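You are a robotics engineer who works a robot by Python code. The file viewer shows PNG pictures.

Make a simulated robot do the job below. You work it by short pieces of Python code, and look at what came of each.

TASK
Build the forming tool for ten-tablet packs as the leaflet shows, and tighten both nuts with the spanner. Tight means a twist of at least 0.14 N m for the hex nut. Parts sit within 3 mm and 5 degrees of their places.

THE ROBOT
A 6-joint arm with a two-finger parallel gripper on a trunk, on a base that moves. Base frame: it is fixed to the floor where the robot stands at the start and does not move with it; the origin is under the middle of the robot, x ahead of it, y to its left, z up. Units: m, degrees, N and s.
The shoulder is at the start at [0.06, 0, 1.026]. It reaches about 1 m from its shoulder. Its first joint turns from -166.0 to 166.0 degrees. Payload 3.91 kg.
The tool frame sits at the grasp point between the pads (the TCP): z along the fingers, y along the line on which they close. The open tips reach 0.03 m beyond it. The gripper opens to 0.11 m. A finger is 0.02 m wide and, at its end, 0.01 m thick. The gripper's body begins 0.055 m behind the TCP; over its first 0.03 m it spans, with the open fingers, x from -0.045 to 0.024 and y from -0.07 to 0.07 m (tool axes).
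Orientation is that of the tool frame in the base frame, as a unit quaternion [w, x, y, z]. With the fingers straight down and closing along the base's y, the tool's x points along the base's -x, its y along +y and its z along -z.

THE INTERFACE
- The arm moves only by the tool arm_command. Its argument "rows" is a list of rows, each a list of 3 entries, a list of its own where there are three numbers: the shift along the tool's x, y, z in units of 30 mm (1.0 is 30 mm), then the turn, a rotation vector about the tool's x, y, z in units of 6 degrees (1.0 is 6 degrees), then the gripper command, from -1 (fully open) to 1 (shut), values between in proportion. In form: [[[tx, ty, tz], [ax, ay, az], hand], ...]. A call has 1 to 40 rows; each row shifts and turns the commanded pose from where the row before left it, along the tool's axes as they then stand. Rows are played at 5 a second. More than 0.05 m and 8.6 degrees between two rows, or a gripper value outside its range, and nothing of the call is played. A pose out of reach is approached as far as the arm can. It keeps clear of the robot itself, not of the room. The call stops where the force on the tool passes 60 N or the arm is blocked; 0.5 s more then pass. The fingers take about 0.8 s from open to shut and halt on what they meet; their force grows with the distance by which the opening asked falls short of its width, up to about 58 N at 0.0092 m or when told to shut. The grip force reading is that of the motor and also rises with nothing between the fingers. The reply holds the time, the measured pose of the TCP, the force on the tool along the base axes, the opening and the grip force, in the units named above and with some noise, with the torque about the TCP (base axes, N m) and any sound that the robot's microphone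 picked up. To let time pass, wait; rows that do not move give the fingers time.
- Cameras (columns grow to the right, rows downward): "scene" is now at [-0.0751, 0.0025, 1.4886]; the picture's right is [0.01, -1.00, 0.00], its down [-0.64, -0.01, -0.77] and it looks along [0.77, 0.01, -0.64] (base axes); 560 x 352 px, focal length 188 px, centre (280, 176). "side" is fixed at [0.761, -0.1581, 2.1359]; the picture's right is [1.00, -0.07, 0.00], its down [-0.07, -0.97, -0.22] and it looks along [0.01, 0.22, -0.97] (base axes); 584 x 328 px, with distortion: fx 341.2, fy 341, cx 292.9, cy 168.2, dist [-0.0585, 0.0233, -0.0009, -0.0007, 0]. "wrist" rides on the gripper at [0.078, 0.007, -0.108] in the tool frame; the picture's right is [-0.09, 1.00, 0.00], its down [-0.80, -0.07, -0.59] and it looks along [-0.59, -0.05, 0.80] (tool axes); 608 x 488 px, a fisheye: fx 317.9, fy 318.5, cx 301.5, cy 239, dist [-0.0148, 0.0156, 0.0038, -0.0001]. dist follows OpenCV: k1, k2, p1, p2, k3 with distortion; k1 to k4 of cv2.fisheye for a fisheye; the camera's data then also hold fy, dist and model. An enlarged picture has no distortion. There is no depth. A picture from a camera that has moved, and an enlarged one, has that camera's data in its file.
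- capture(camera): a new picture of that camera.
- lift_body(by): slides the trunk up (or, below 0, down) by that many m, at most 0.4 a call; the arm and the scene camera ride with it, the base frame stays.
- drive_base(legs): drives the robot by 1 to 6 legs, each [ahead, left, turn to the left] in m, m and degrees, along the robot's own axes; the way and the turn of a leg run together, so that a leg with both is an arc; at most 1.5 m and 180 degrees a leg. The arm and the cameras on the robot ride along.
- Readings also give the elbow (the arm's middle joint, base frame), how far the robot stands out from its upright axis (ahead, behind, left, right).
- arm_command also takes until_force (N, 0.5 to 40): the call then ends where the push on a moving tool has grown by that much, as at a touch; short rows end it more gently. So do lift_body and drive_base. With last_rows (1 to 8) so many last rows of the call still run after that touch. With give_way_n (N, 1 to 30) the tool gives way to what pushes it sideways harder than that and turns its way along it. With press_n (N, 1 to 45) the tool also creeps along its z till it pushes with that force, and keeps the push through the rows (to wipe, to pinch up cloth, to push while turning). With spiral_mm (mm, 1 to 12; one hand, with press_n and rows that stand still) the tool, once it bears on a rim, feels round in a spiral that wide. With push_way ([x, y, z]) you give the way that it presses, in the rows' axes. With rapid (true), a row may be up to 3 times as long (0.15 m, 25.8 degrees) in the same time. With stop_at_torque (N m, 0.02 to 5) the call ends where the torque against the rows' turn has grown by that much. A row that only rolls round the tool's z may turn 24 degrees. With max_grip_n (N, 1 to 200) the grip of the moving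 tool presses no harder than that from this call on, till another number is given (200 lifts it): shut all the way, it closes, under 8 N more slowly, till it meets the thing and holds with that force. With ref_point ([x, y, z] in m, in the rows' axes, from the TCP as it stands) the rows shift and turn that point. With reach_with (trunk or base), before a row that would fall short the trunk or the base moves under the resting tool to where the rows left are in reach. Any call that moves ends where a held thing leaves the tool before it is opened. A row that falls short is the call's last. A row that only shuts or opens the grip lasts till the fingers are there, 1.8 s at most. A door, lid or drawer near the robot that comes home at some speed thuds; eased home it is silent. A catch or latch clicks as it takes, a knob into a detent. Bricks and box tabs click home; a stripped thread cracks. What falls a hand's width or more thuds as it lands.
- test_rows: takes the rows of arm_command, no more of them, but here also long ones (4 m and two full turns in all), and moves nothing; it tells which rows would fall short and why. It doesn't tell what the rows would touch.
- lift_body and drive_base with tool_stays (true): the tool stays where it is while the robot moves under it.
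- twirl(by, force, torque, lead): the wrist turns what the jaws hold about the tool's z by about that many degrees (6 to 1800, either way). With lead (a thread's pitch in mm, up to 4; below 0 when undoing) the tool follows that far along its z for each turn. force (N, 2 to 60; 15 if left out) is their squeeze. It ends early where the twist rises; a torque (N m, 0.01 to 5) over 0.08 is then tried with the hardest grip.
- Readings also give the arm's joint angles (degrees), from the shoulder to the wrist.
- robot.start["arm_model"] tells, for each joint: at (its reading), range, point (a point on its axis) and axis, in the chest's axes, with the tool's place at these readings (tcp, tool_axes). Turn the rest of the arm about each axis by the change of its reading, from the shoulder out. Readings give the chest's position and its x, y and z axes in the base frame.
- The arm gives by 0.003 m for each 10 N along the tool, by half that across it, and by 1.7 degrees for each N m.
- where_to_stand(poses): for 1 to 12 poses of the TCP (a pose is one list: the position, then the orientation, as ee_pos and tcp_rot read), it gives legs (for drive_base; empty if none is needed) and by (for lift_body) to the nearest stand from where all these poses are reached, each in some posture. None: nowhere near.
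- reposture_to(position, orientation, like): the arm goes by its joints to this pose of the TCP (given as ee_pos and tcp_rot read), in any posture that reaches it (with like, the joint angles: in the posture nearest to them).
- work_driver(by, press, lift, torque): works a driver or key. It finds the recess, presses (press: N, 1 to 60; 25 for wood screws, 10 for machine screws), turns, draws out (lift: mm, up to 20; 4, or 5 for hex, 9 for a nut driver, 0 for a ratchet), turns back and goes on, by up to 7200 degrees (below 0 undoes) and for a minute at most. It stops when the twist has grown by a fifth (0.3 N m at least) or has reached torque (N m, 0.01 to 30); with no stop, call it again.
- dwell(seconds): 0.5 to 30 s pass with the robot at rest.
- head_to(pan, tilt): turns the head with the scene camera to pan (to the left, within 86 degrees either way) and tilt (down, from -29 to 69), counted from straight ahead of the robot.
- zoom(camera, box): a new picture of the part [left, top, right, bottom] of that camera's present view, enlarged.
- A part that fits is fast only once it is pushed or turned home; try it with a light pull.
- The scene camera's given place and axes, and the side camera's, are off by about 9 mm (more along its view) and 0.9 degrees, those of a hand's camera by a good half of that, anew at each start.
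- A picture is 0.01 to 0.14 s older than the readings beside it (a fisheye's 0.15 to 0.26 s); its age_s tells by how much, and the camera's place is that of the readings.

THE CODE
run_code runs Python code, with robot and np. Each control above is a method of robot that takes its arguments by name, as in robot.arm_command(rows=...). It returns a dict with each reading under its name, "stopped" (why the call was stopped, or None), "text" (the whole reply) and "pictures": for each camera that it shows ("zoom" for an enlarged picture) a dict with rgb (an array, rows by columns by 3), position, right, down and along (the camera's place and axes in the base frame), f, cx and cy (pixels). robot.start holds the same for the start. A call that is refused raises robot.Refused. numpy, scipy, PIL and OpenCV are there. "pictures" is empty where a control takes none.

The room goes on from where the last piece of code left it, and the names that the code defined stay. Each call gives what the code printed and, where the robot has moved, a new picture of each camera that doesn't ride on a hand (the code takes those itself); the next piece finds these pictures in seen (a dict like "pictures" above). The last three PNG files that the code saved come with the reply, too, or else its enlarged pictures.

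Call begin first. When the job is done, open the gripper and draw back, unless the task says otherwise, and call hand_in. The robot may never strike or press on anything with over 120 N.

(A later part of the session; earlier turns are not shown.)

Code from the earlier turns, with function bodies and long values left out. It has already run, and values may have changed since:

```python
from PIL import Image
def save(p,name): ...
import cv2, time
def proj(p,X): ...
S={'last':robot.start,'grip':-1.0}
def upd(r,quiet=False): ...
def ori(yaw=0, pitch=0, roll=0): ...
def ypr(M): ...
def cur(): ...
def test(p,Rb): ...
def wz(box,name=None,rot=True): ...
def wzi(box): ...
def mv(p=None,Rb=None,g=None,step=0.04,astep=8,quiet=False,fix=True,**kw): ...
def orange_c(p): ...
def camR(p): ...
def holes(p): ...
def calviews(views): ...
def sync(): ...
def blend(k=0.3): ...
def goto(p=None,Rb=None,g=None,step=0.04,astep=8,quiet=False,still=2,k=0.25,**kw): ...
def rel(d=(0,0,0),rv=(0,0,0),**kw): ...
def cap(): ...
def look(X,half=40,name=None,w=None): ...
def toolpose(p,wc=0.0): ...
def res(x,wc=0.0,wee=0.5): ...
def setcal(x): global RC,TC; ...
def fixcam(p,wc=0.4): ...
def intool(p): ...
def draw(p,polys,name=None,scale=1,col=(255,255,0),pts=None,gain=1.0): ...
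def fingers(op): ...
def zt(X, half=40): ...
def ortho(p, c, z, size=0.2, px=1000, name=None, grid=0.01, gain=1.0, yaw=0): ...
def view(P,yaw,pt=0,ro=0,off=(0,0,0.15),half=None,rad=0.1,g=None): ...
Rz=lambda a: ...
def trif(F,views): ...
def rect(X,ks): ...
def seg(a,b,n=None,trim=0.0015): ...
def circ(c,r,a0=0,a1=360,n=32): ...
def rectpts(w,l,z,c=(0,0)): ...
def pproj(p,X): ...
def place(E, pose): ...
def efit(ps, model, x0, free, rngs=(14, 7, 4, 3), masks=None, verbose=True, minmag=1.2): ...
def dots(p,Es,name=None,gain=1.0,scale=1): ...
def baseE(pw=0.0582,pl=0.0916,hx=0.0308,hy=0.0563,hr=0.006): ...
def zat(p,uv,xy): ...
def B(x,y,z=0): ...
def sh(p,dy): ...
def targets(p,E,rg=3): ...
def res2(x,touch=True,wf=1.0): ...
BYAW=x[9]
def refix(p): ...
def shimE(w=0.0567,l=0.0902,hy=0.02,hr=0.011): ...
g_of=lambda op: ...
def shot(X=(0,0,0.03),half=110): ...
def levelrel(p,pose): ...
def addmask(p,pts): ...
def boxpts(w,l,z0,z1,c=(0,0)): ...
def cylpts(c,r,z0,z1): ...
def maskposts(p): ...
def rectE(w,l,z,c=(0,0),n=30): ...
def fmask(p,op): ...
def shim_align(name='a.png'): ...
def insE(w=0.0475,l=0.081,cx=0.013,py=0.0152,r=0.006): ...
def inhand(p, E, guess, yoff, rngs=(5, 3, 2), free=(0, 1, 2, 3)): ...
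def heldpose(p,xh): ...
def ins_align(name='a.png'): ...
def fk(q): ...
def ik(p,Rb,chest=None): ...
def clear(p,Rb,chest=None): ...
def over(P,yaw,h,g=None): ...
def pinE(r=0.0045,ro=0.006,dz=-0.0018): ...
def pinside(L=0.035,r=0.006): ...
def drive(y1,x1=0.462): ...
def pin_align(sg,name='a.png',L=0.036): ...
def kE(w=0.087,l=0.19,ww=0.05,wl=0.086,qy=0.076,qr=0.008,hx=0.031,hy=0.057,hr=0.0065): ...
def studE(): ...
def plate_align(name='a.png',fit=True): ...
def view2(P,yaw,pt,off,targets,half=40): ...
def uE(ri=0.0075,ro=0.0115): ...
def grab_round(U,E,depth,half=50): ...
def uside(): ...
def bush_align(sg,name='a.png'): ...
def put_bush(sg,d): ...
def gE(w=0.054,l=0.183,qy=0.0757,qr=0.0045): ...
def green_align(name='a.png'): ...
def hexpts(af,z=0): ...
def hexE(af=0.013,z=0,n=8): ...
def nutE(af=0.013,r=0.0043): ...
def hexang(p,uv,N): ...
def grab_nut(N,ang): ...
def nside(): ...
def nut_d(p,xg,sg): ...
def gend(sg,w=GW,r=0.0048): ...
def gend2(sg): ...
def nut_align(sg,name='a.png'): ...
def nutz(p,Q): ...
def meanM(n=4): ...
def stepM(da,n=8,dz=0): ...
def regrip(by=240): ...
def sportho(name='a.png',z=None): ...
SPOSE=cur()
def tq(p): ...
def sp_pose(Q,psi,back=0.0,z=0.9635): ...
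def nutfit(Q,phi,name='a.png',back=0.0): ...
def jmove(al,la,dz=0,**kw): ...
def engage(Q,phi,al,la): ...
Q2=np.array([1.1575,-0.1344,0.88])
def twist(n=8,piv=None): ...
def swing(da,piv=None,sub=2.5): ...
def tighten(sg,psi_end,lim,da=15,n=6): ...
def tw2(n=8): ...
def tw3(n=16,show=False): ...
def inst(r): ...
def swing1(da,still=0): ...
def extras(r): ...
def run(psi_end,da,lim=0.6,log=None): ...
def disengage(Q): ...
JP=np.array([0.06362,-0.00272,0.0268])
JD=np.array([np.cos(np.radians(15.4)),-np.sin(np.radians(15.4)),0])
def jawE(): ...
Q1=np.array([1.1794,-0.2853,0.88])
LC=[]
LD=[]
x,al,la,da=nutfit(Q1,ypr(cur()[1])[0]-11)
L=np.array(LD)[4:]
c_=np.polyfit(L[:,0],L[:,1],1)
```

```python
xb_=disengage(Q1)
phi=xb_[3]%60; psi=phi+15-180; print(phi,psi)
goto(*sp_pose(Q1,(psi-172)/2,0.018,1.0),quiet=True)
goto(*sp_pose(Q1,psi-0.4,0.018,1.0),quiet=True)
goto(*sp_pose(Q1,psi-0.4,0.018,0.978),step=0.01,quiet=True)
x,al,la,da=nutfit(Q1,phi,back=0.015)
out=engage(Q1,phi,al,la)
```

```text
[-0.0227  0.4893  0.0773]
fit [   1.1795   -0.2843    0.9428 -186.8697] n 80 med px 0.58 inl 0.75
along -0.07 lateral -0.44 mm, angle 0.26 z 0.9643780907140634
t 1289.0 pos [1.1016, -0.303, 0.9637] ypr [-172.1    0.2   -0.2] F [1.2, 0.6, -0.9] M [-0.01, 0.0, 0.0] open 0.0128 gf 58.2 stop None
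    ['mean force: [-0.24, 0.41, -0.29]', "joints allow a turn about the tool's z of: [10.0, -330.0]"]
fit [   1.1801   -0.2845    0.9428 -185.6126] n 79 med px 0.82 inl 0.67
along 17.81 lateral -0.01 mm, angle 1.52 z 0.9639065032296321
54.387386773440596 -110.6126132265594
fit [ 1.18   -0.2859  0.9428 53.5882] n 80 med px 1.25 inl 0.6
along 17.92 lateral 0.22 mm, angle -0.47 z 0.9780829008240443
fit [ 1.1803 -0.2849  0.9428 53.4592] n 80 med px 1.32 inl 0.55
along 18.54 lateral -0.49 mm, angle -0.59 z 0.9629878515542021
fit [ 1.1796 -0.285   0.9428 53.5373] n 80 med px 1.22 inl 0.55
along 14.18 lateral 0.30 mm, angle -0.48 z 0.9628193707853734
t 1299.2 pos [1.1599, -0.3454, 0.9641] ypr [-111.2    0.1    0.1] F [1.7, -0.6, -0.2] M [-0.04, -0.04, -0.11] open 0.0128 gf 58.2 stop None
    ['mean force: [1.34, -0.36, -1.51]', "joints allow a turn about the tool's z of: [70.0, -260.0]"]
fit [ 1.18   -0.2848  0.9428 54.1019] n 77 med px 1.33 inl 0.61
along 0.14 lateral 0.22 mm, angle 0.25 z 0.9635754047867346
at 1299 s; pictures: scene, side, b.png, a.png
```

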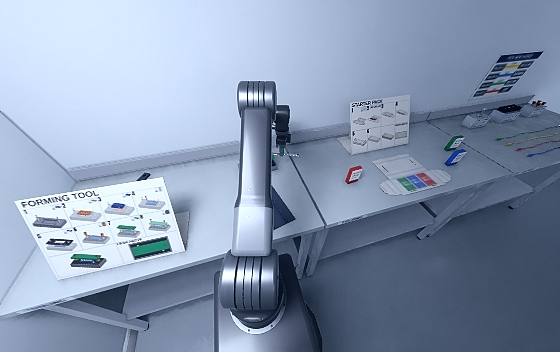

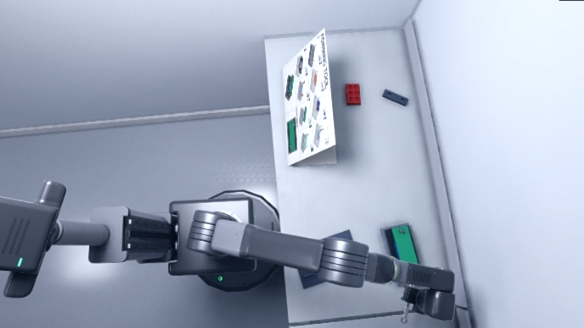

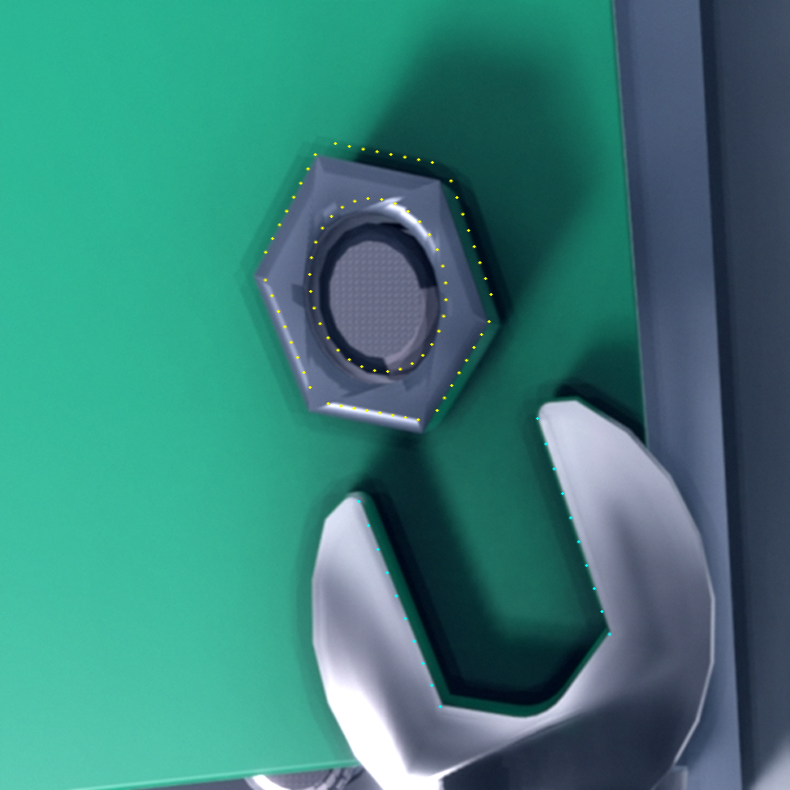

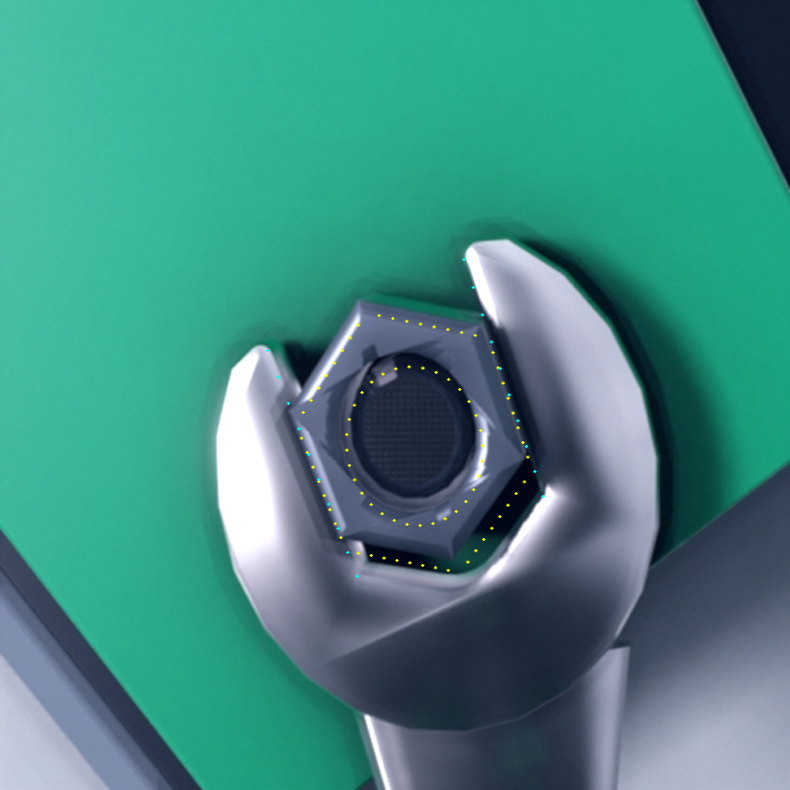

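```python
LE=[]
run(-178,-3,lim=0.38,log=LE)
L=np.array(LE)[3:]; L[:,0]=np.where(L[:,0]>100,L[:,0]-360,L[:,0]); c_=np.polyfit(L[:,0],L[:,1],1); print(c_,np.polyval(c_,L[-1,0]))
for i in range(4):
    r=robot.dwell(seconds=1); upd(r,True); print(inst(r)[0].round(2),extras(r))
x,al,la,da=nutfit(Q1,ypr(cur()[1])[0]-11)
```

```text
psi -114.1 T -0.02 [ 1.1 -0.5  0.3] 0.0128 
psi -116.7 T 0.15 [-0.3  2.1 -2.2] 0.0128 
psi -119.5 T 0.19 [ 0.6 -0.7 -1.6] 0.0128 
psi -122.8 T 0.19 [-0.5  1.  -1.7] 0.0128 
psi -125.7 T 0.25 [ 2.6 -0.4  0.9] 0.0128 
psi -129.1 T 0.22 [ 2.3 -1.5 -0.3] 0.0128 
psi -131.7 T 0.22 [ 1.7 -0.5  0.2] 0.0128 
psi -134.8 T 0.22 [ 1.1 -0.4 -1.9] 0.0128 
psi -137.9 T 0.24 [ 0.2 -1.3 -1. ] 0.0128 
psi -141.1 T 0.22 [ 2.7 -2.2  0.2] 0.0128 
psi -143.7 T 0.24 [ 3.  -0.2  0.4] 0.0128 
psi -146.6 T 0.32 [ 2.4 -1.3  1.7] 0.0128 
psi -149.7 T 0.30 [ 0.3 -0.5  0.8] 0.0128 
psi -152.8 T 0.23 [-1.5  1.  -0.1] 0.0128 
psi -155.7 T 0.34 [-1.3  0.8  0.2] 0.0128 
psi -158.3 T 0.21 [-1.5  0.8  0.8] 0.0128 
psi -161.8 T 0.32 [-4.4  0.6  1.1] 0.0128 
psi -164.7 T 0.40 [-1.7 -1.1  1.2] 0.0128 
psi -167.8 T 0.31 [-1.1  0.8  1.4] 0.0128 
psi -170.8 T 0.36 [-1.7  0.1  0. ] 0.0128 
psi -173.6 T 0.37 [-0.2  0.4  0.2] 0.0128 
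psi -177.0 T 0.39 [-1.2  0.8 -0.6] 0.0128 
psi -177.8 T 0.34 [-0.7  0.9  0. ] 0.0128 
[-0.0032 -0.197 ] 0.3688540741313405
0.21 []
0.35 []
0.34 []
0.25 []
fit [   1.1801   -0.2844    0.9428 -188.1876] n 80 med px 0.43 inl 0.8
along 0.44 lateral -0.76 mm, angle 4.74 z 0.9632061747976378
at 1317 s; pictures: scene, side, a.png
```

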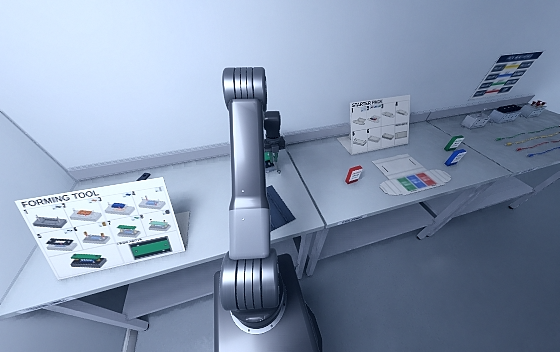

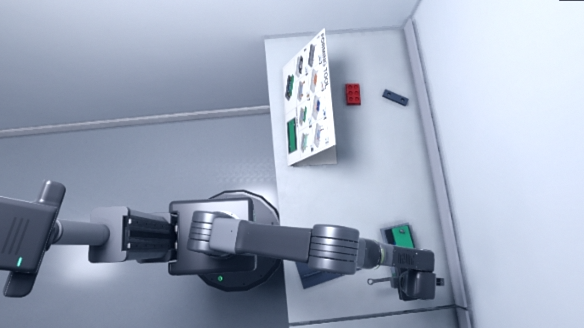

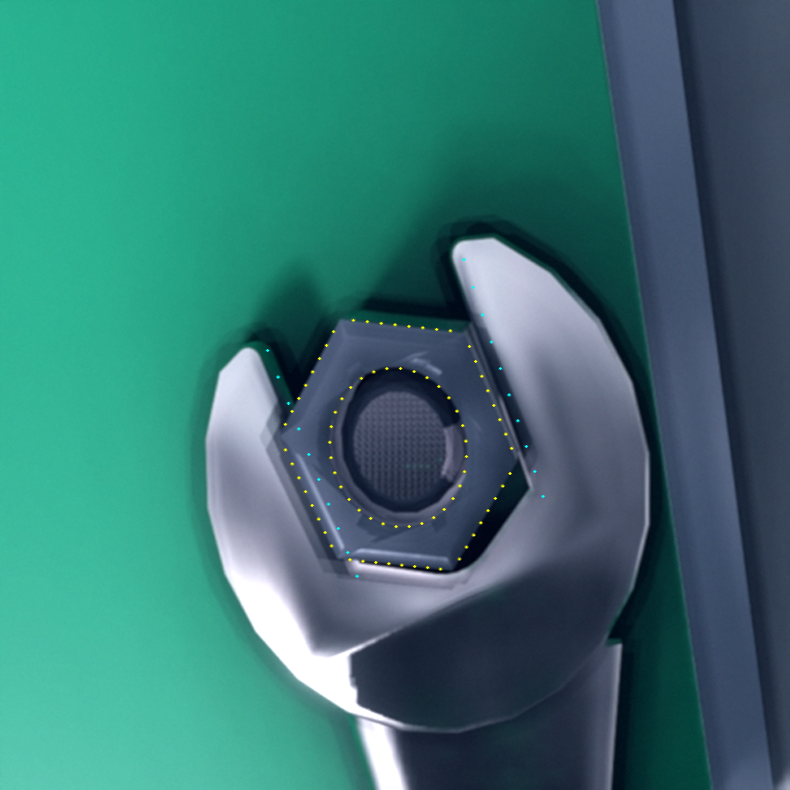

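```python
xb_=disengage(Q1)
goto([1.06,-0.27,1.03],ori(-90),quiet=True)
goto([1.05,-0.2,1.03],ori(10),quiet=True)
goto([1.08,-0.1,1.03],ori(110),quiet=True)
p=shot((0.062,0,0.024),40)
im=ortho(tq(p),(-0.062,0),-0.0238,0.04,600,'c.png',gain=1.3,yaw=270,grid=0.005)
goto(*sp_pose(Q2,116.3,0.018,1.0),quiet=True)
goto(*sp_pose(Q2,116.3,0.018,0.978),step=0.01,quiet=True)
F0,M0=meanM(8); print(F0,M0)
x,al,la,da=nutfit(Q2,41.9,back=0.015)
```

```text
[-1.5693  2.7693  0.3907]
fit [   1.1798   -0.2854    0.9428 -187.5703] n 77 med px 0.55 inl 0.79
along 0.04 lateral -0.07 mm, angle 1.80 z 0.9635100259056687
t 1322.9 pos [1.099, -0.3028, 0.9625] ypr [-174.2   -0.    -0.1] F [-0.8, 0.1, -2.5] M [0.02, -0.02, 0.0] open 0.0128 gf 58.1 stop None
    ['mean force: [0.13, 0.12, -0.43]', "joints allow a turn about the tool's z of: [10.0, -330.0]"]
fit [   1.1792   -0.2854    0.9428 -187.5268] n 80 med px 0.82 inl 0.64
along 17.93 lateral -0.60 mm, angle 1.66 z 0.9629354935918509
[-0.1    -0.0175 -0.7762] [ 0.0025  0.     -0.0087]
fit [ 1.1563 -0.1338  0.9428 42.0708] n 80 med px 0.39 inl 0.91
along 16.89 lateral 1.02 mm, angle 1.06 z 0.9780279252231187
at 1340 s; pictures: scene, side, b.png, c.png, a.png
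```

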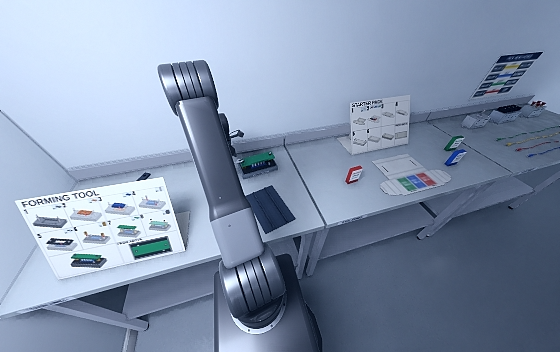

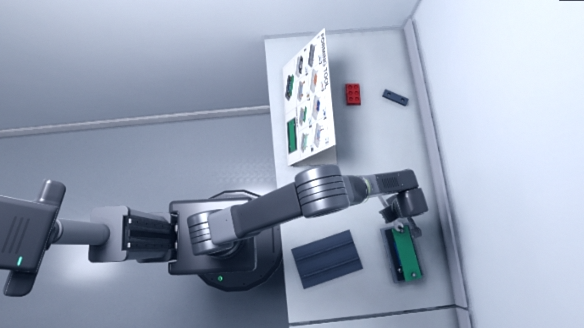

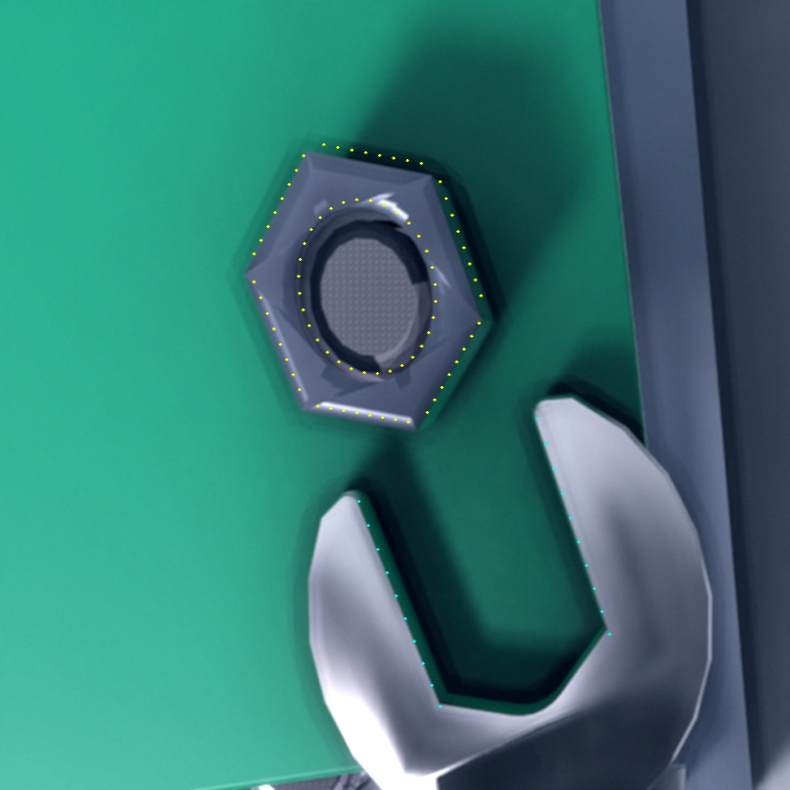

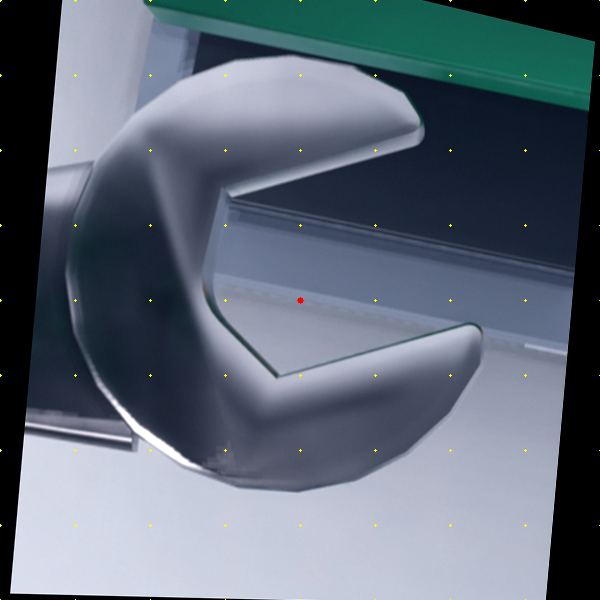

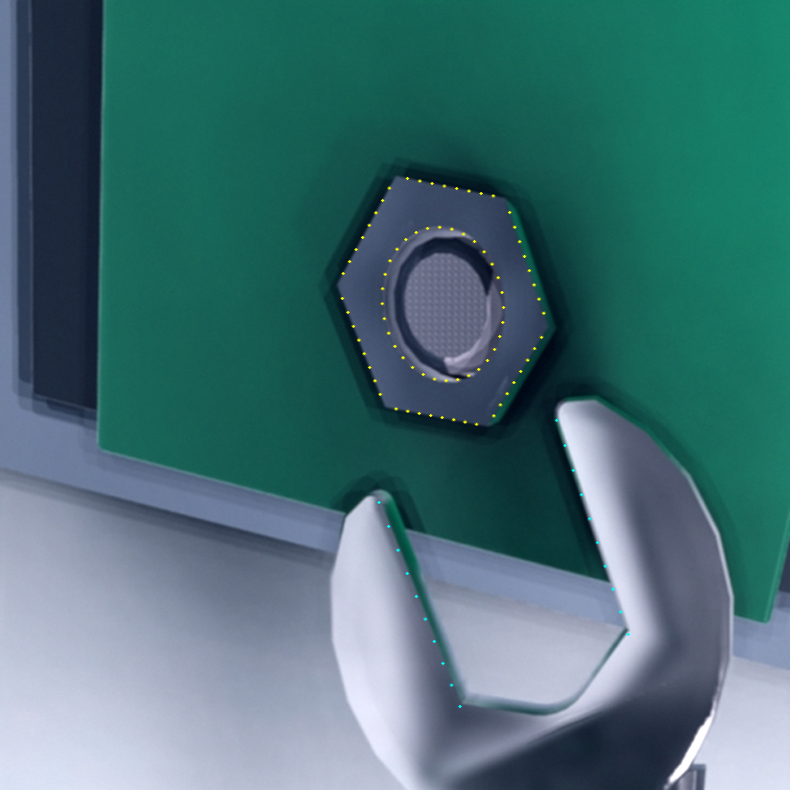

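```python
swing1(0.5,still=1)
out=engage(Q2,42,al,la)
if out is not None and out[1]<0.003:
    LF=[]; run(ypr(S['cR'])[0]-12,-1,lim=0.33,log=LF)
    x,al,la,da=nutfit(Q2,40)
```

```text
fit [ 1.1563 -0.1334  0.9428 42.1461] n 80 med px 0.47 inl 0.9
along 17.42 lateral -1.70 mm, angle 0.55 z 0.9631115956891005
fit [ 1.1565 -0.1338  0.9428 42.1652] n 80 med px 0.29 inl 0.95
along 14.33 lateral 0.01 mm, angle 0.63 z 0.9627404997596702
t 1345.6 pos [1.126, -0.0785, 0.9625] ypr [116.7  -0.2  -0.1] F [-1.0, -0.3, 0.2] M [-0.05, 0.04, -0.12] open 0.0128 gf 57.9 stop None
    ['mean force: [-1.0, -1.34, -0.7]', "joints allow a turn about the tool's z of: [280.0, -60.0]"]
fit [ 1.1569 -0.1339  0.9428 42.2104] n 80 med px 0.49 inl 0.88
along -0.53 lateral 0.24 mm, angle 0.52 z 0.9626205571848301
psi 115.5 T -0.01 [-1.6 -2.5  0.3] 0.0128 
psi 114.8 T 0.02 [-1.8 -2.5  1. ] 0.0128 
psi 113.8 T -0.05 [-0.9 -0.2  0.1] 0.0128 
psi 113.3 T 0.39 [-3.  -0.1  3.1] 0.0128 
psi 112.3 T 0.36 [-3.1 -1.4  0.6] 0.0128 
psi 111.3 T 0.41 [-2.5 -1.6  2.4] 0.0128 
halt
fit [ 1.1569 -0.1342  0.9428 40.4728] n 80 med px 0.39 inl 0.85
along -0.56 lateral -0.12 mm, angle 4.21 z 0.9629411175794393
at 1350 s; pictures: scene, side, a.png
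```

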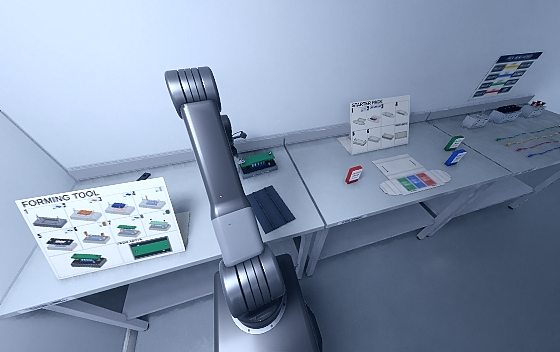

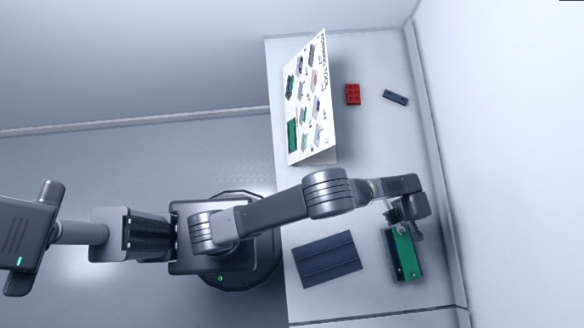

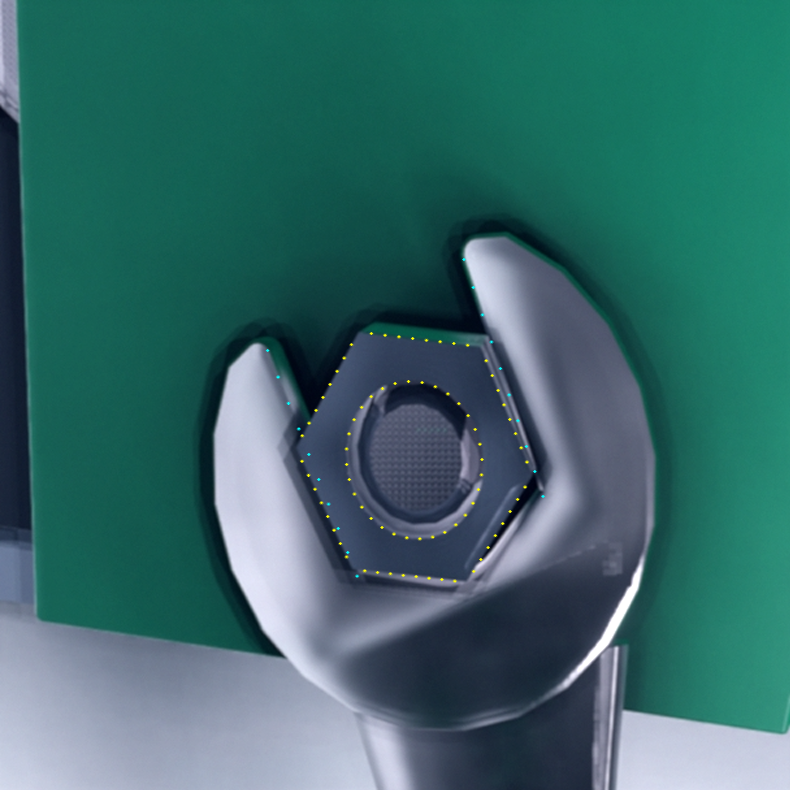

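```python
xa=disengage(Q2)
if xa is not False:
    goto([1.13,-0.02,1.02],ori(150),quiet=True)
    goto(SPOSE[0]+[0,0,0.11],ori(184),quiet=True)
    goto(SPOSE[0]+[0,0,0.012],step=0.02,quiet=True)
    r=rel((0,0,-0.016),step=0.001,still=0,until_force=2.5)
    goto(g=g_of(0.03),still=6)
    rel((0,0,0.10),step=0.015,quiet=True)
    p=shot((0.0,0,0.12),110); save(p,'a.png')
```

```text
[-1.2533  0.9842  0.2529]
fit [  1.1565  -0.1339   0.9428 100.2015] n 80 med px 0.43 inl 0.82
along 0.42 lateral 0.16 mm, angle 0.59 z 0.9626020435334464
t 1355.5 pos [1.1148, -0.0626, 0.9624] ypr [114.7  -0.1  -0.1] F [0.0, 0.3, -1.3] M [-0.02, -0.01, 0.03] open 0.0128 gf 57.7 stop None
    ['mean force: [-0.15, -0.48, -0.61]', "joints allow a turn about the tool's z of: [270.0, -60.0]"]
fit [  1.1568  -0.1332   0.9428 100.0354] n 64 med px 1.02 inl 0.62
along 18.44 lateral -1.26 mm, angle 0.42 z 0.9628747391156742
t 1364.6 pos [1.1476, 0.024, 0.8818] ypr [-175.9   -0.1    0.3] F [0.2, -0.3, -0.4] M [0.02, -0.02, 0.02] open 0.0128 gf 57.8 stop stopped in row 14: the force on the tool changed by as much as was asked; the commanded pose now lies on the row's line, as far along as the tool got
    ["joints allow a turn about the tool's z of: [330.0, 0.0]", "stopped in row 14: the force on the tool changed by as much as was asked; the commanded pose now lies on the row's line, as far along as the tool got"]
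t 1366.5 pos [1.1479, 0.0235, 0.882] ypr [-175.9    0.     0.3] F [0.3, -0.1, 0.0] M [-0.03, 0.0, 0.02] open 0.0298 gf 0.0 stop None
    ['mean force: [0.15, -0.01, 0.07]', "joints allow a turn about the tool's z of: [330.0, 0.0]"]
at 1369 s; pictures: scene, side, b.png, a.png
```

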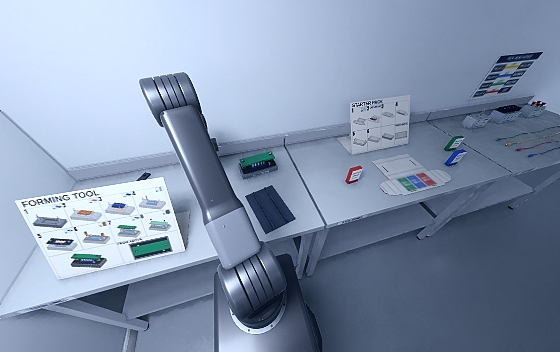

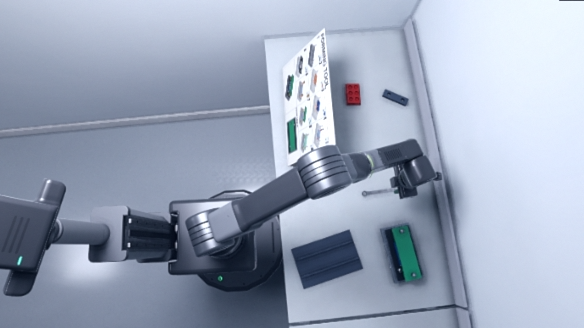

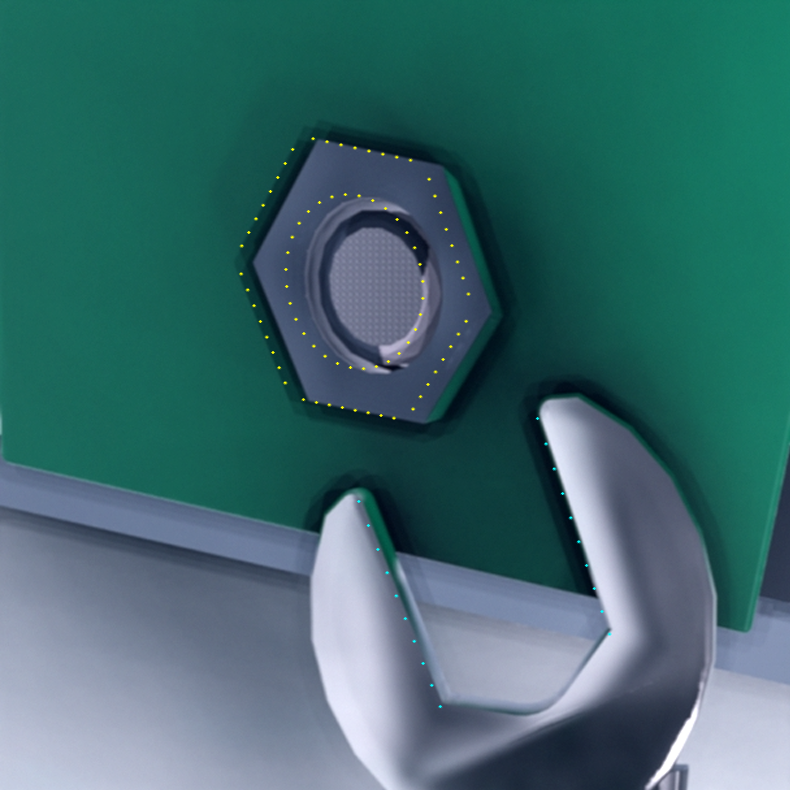

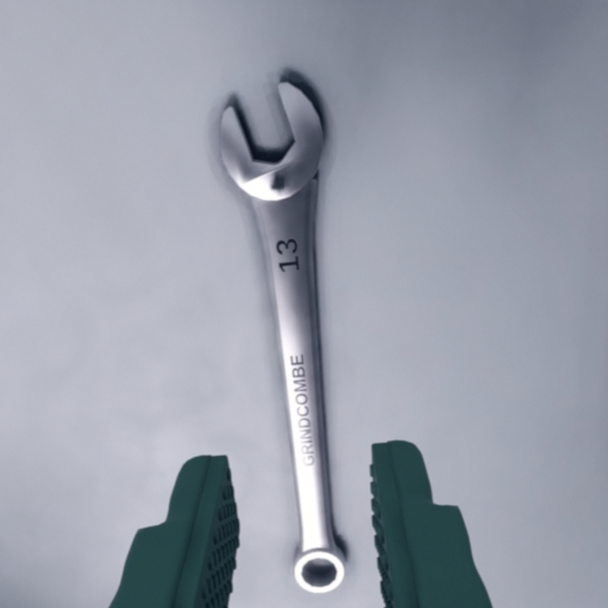

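```python
goto([1.12,-0.03,1.08],ori(100),g=-1,quiet=True)
goto([1.08,-0.15,1.08],ori(10),quiet=True)
A2=view(B(0,0,0.035),BYAW,pt=0,off=(0.04,0,0.17),rad=0.115)
A1=view(B(0,0,0.035),BYAW,pt=45,off=(-0.04,0,0.18),rad=0.115)
Image.fromarray(np.hstack([A1['rgb'][::-1,::-1],A2['rgb'][::-1,::-1]]).astype(np.uint8)).save('a.png')
goto([0.92,-0.2,1.2],ori(0),quiet=True)
goto([0.85,-0.3,1.25],ori(0))
now=robot.capture(camera='side')['pictures']['side']
a=np.asarray(robot.start['pictures']['side']['rgb'])[10:320,255:470]; b=np.asarray(now['rgb'])[10:320,255:470]
Image.fromarray(cv2.resize(np.hstack([a,b]).astype(np.uint8),None,fx=2.6,fy=2.6,interpolation=cv2.INTER_CUBIC)).save('b.png')
```

```text
t 1382.2 pos [0.8484, -0.3001, 1.2503] ypr [ 0.  -0.   0.1] F [0.2, -0.4, -0.2] M [-0.01, -0.03, -0.04] open 0.1101 gf 0.1 stop None
    ['mean force: [-0.39, -0.83, 0.19]', "joints allow a turn about the tool's z of: [190.0, -150.0]"]
at 1382 s; pictures: scene, side, a.png, b.png
```

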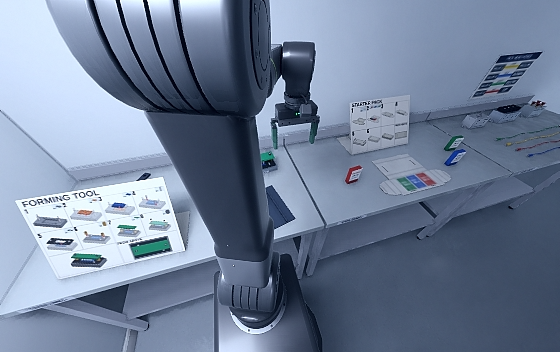

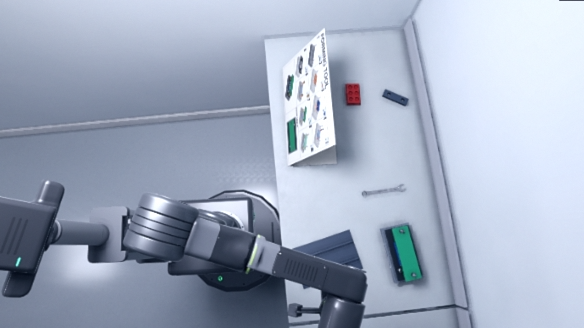

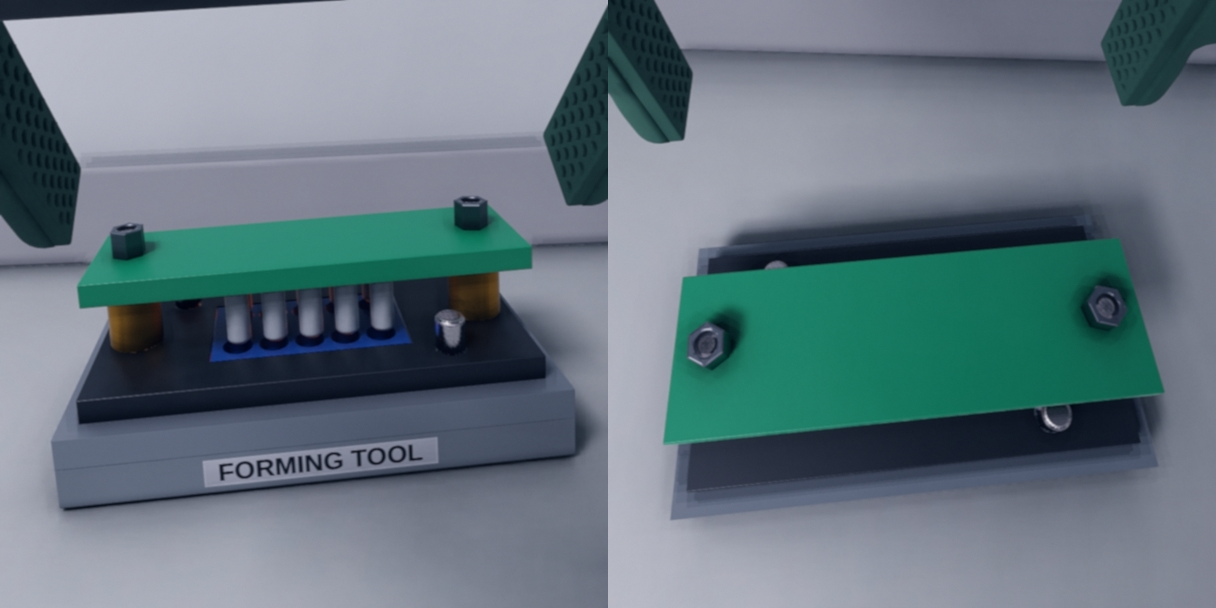

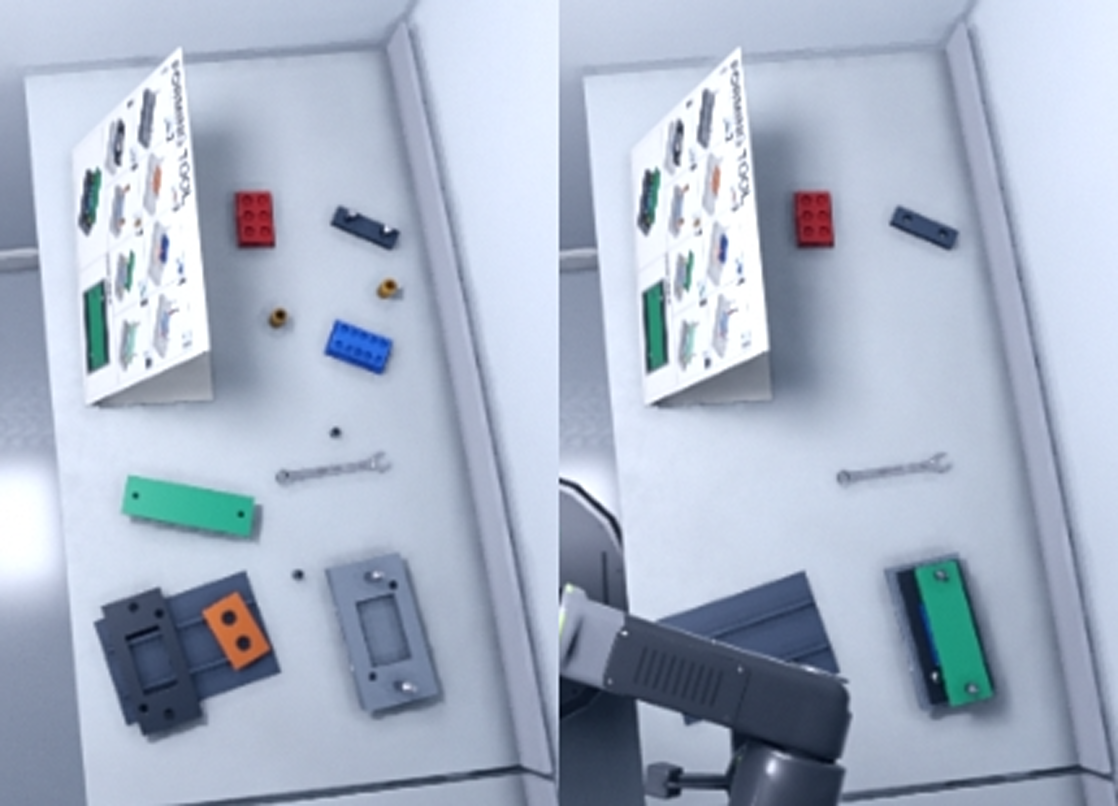

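Request:
hand_in()

```text
Handed in.
```

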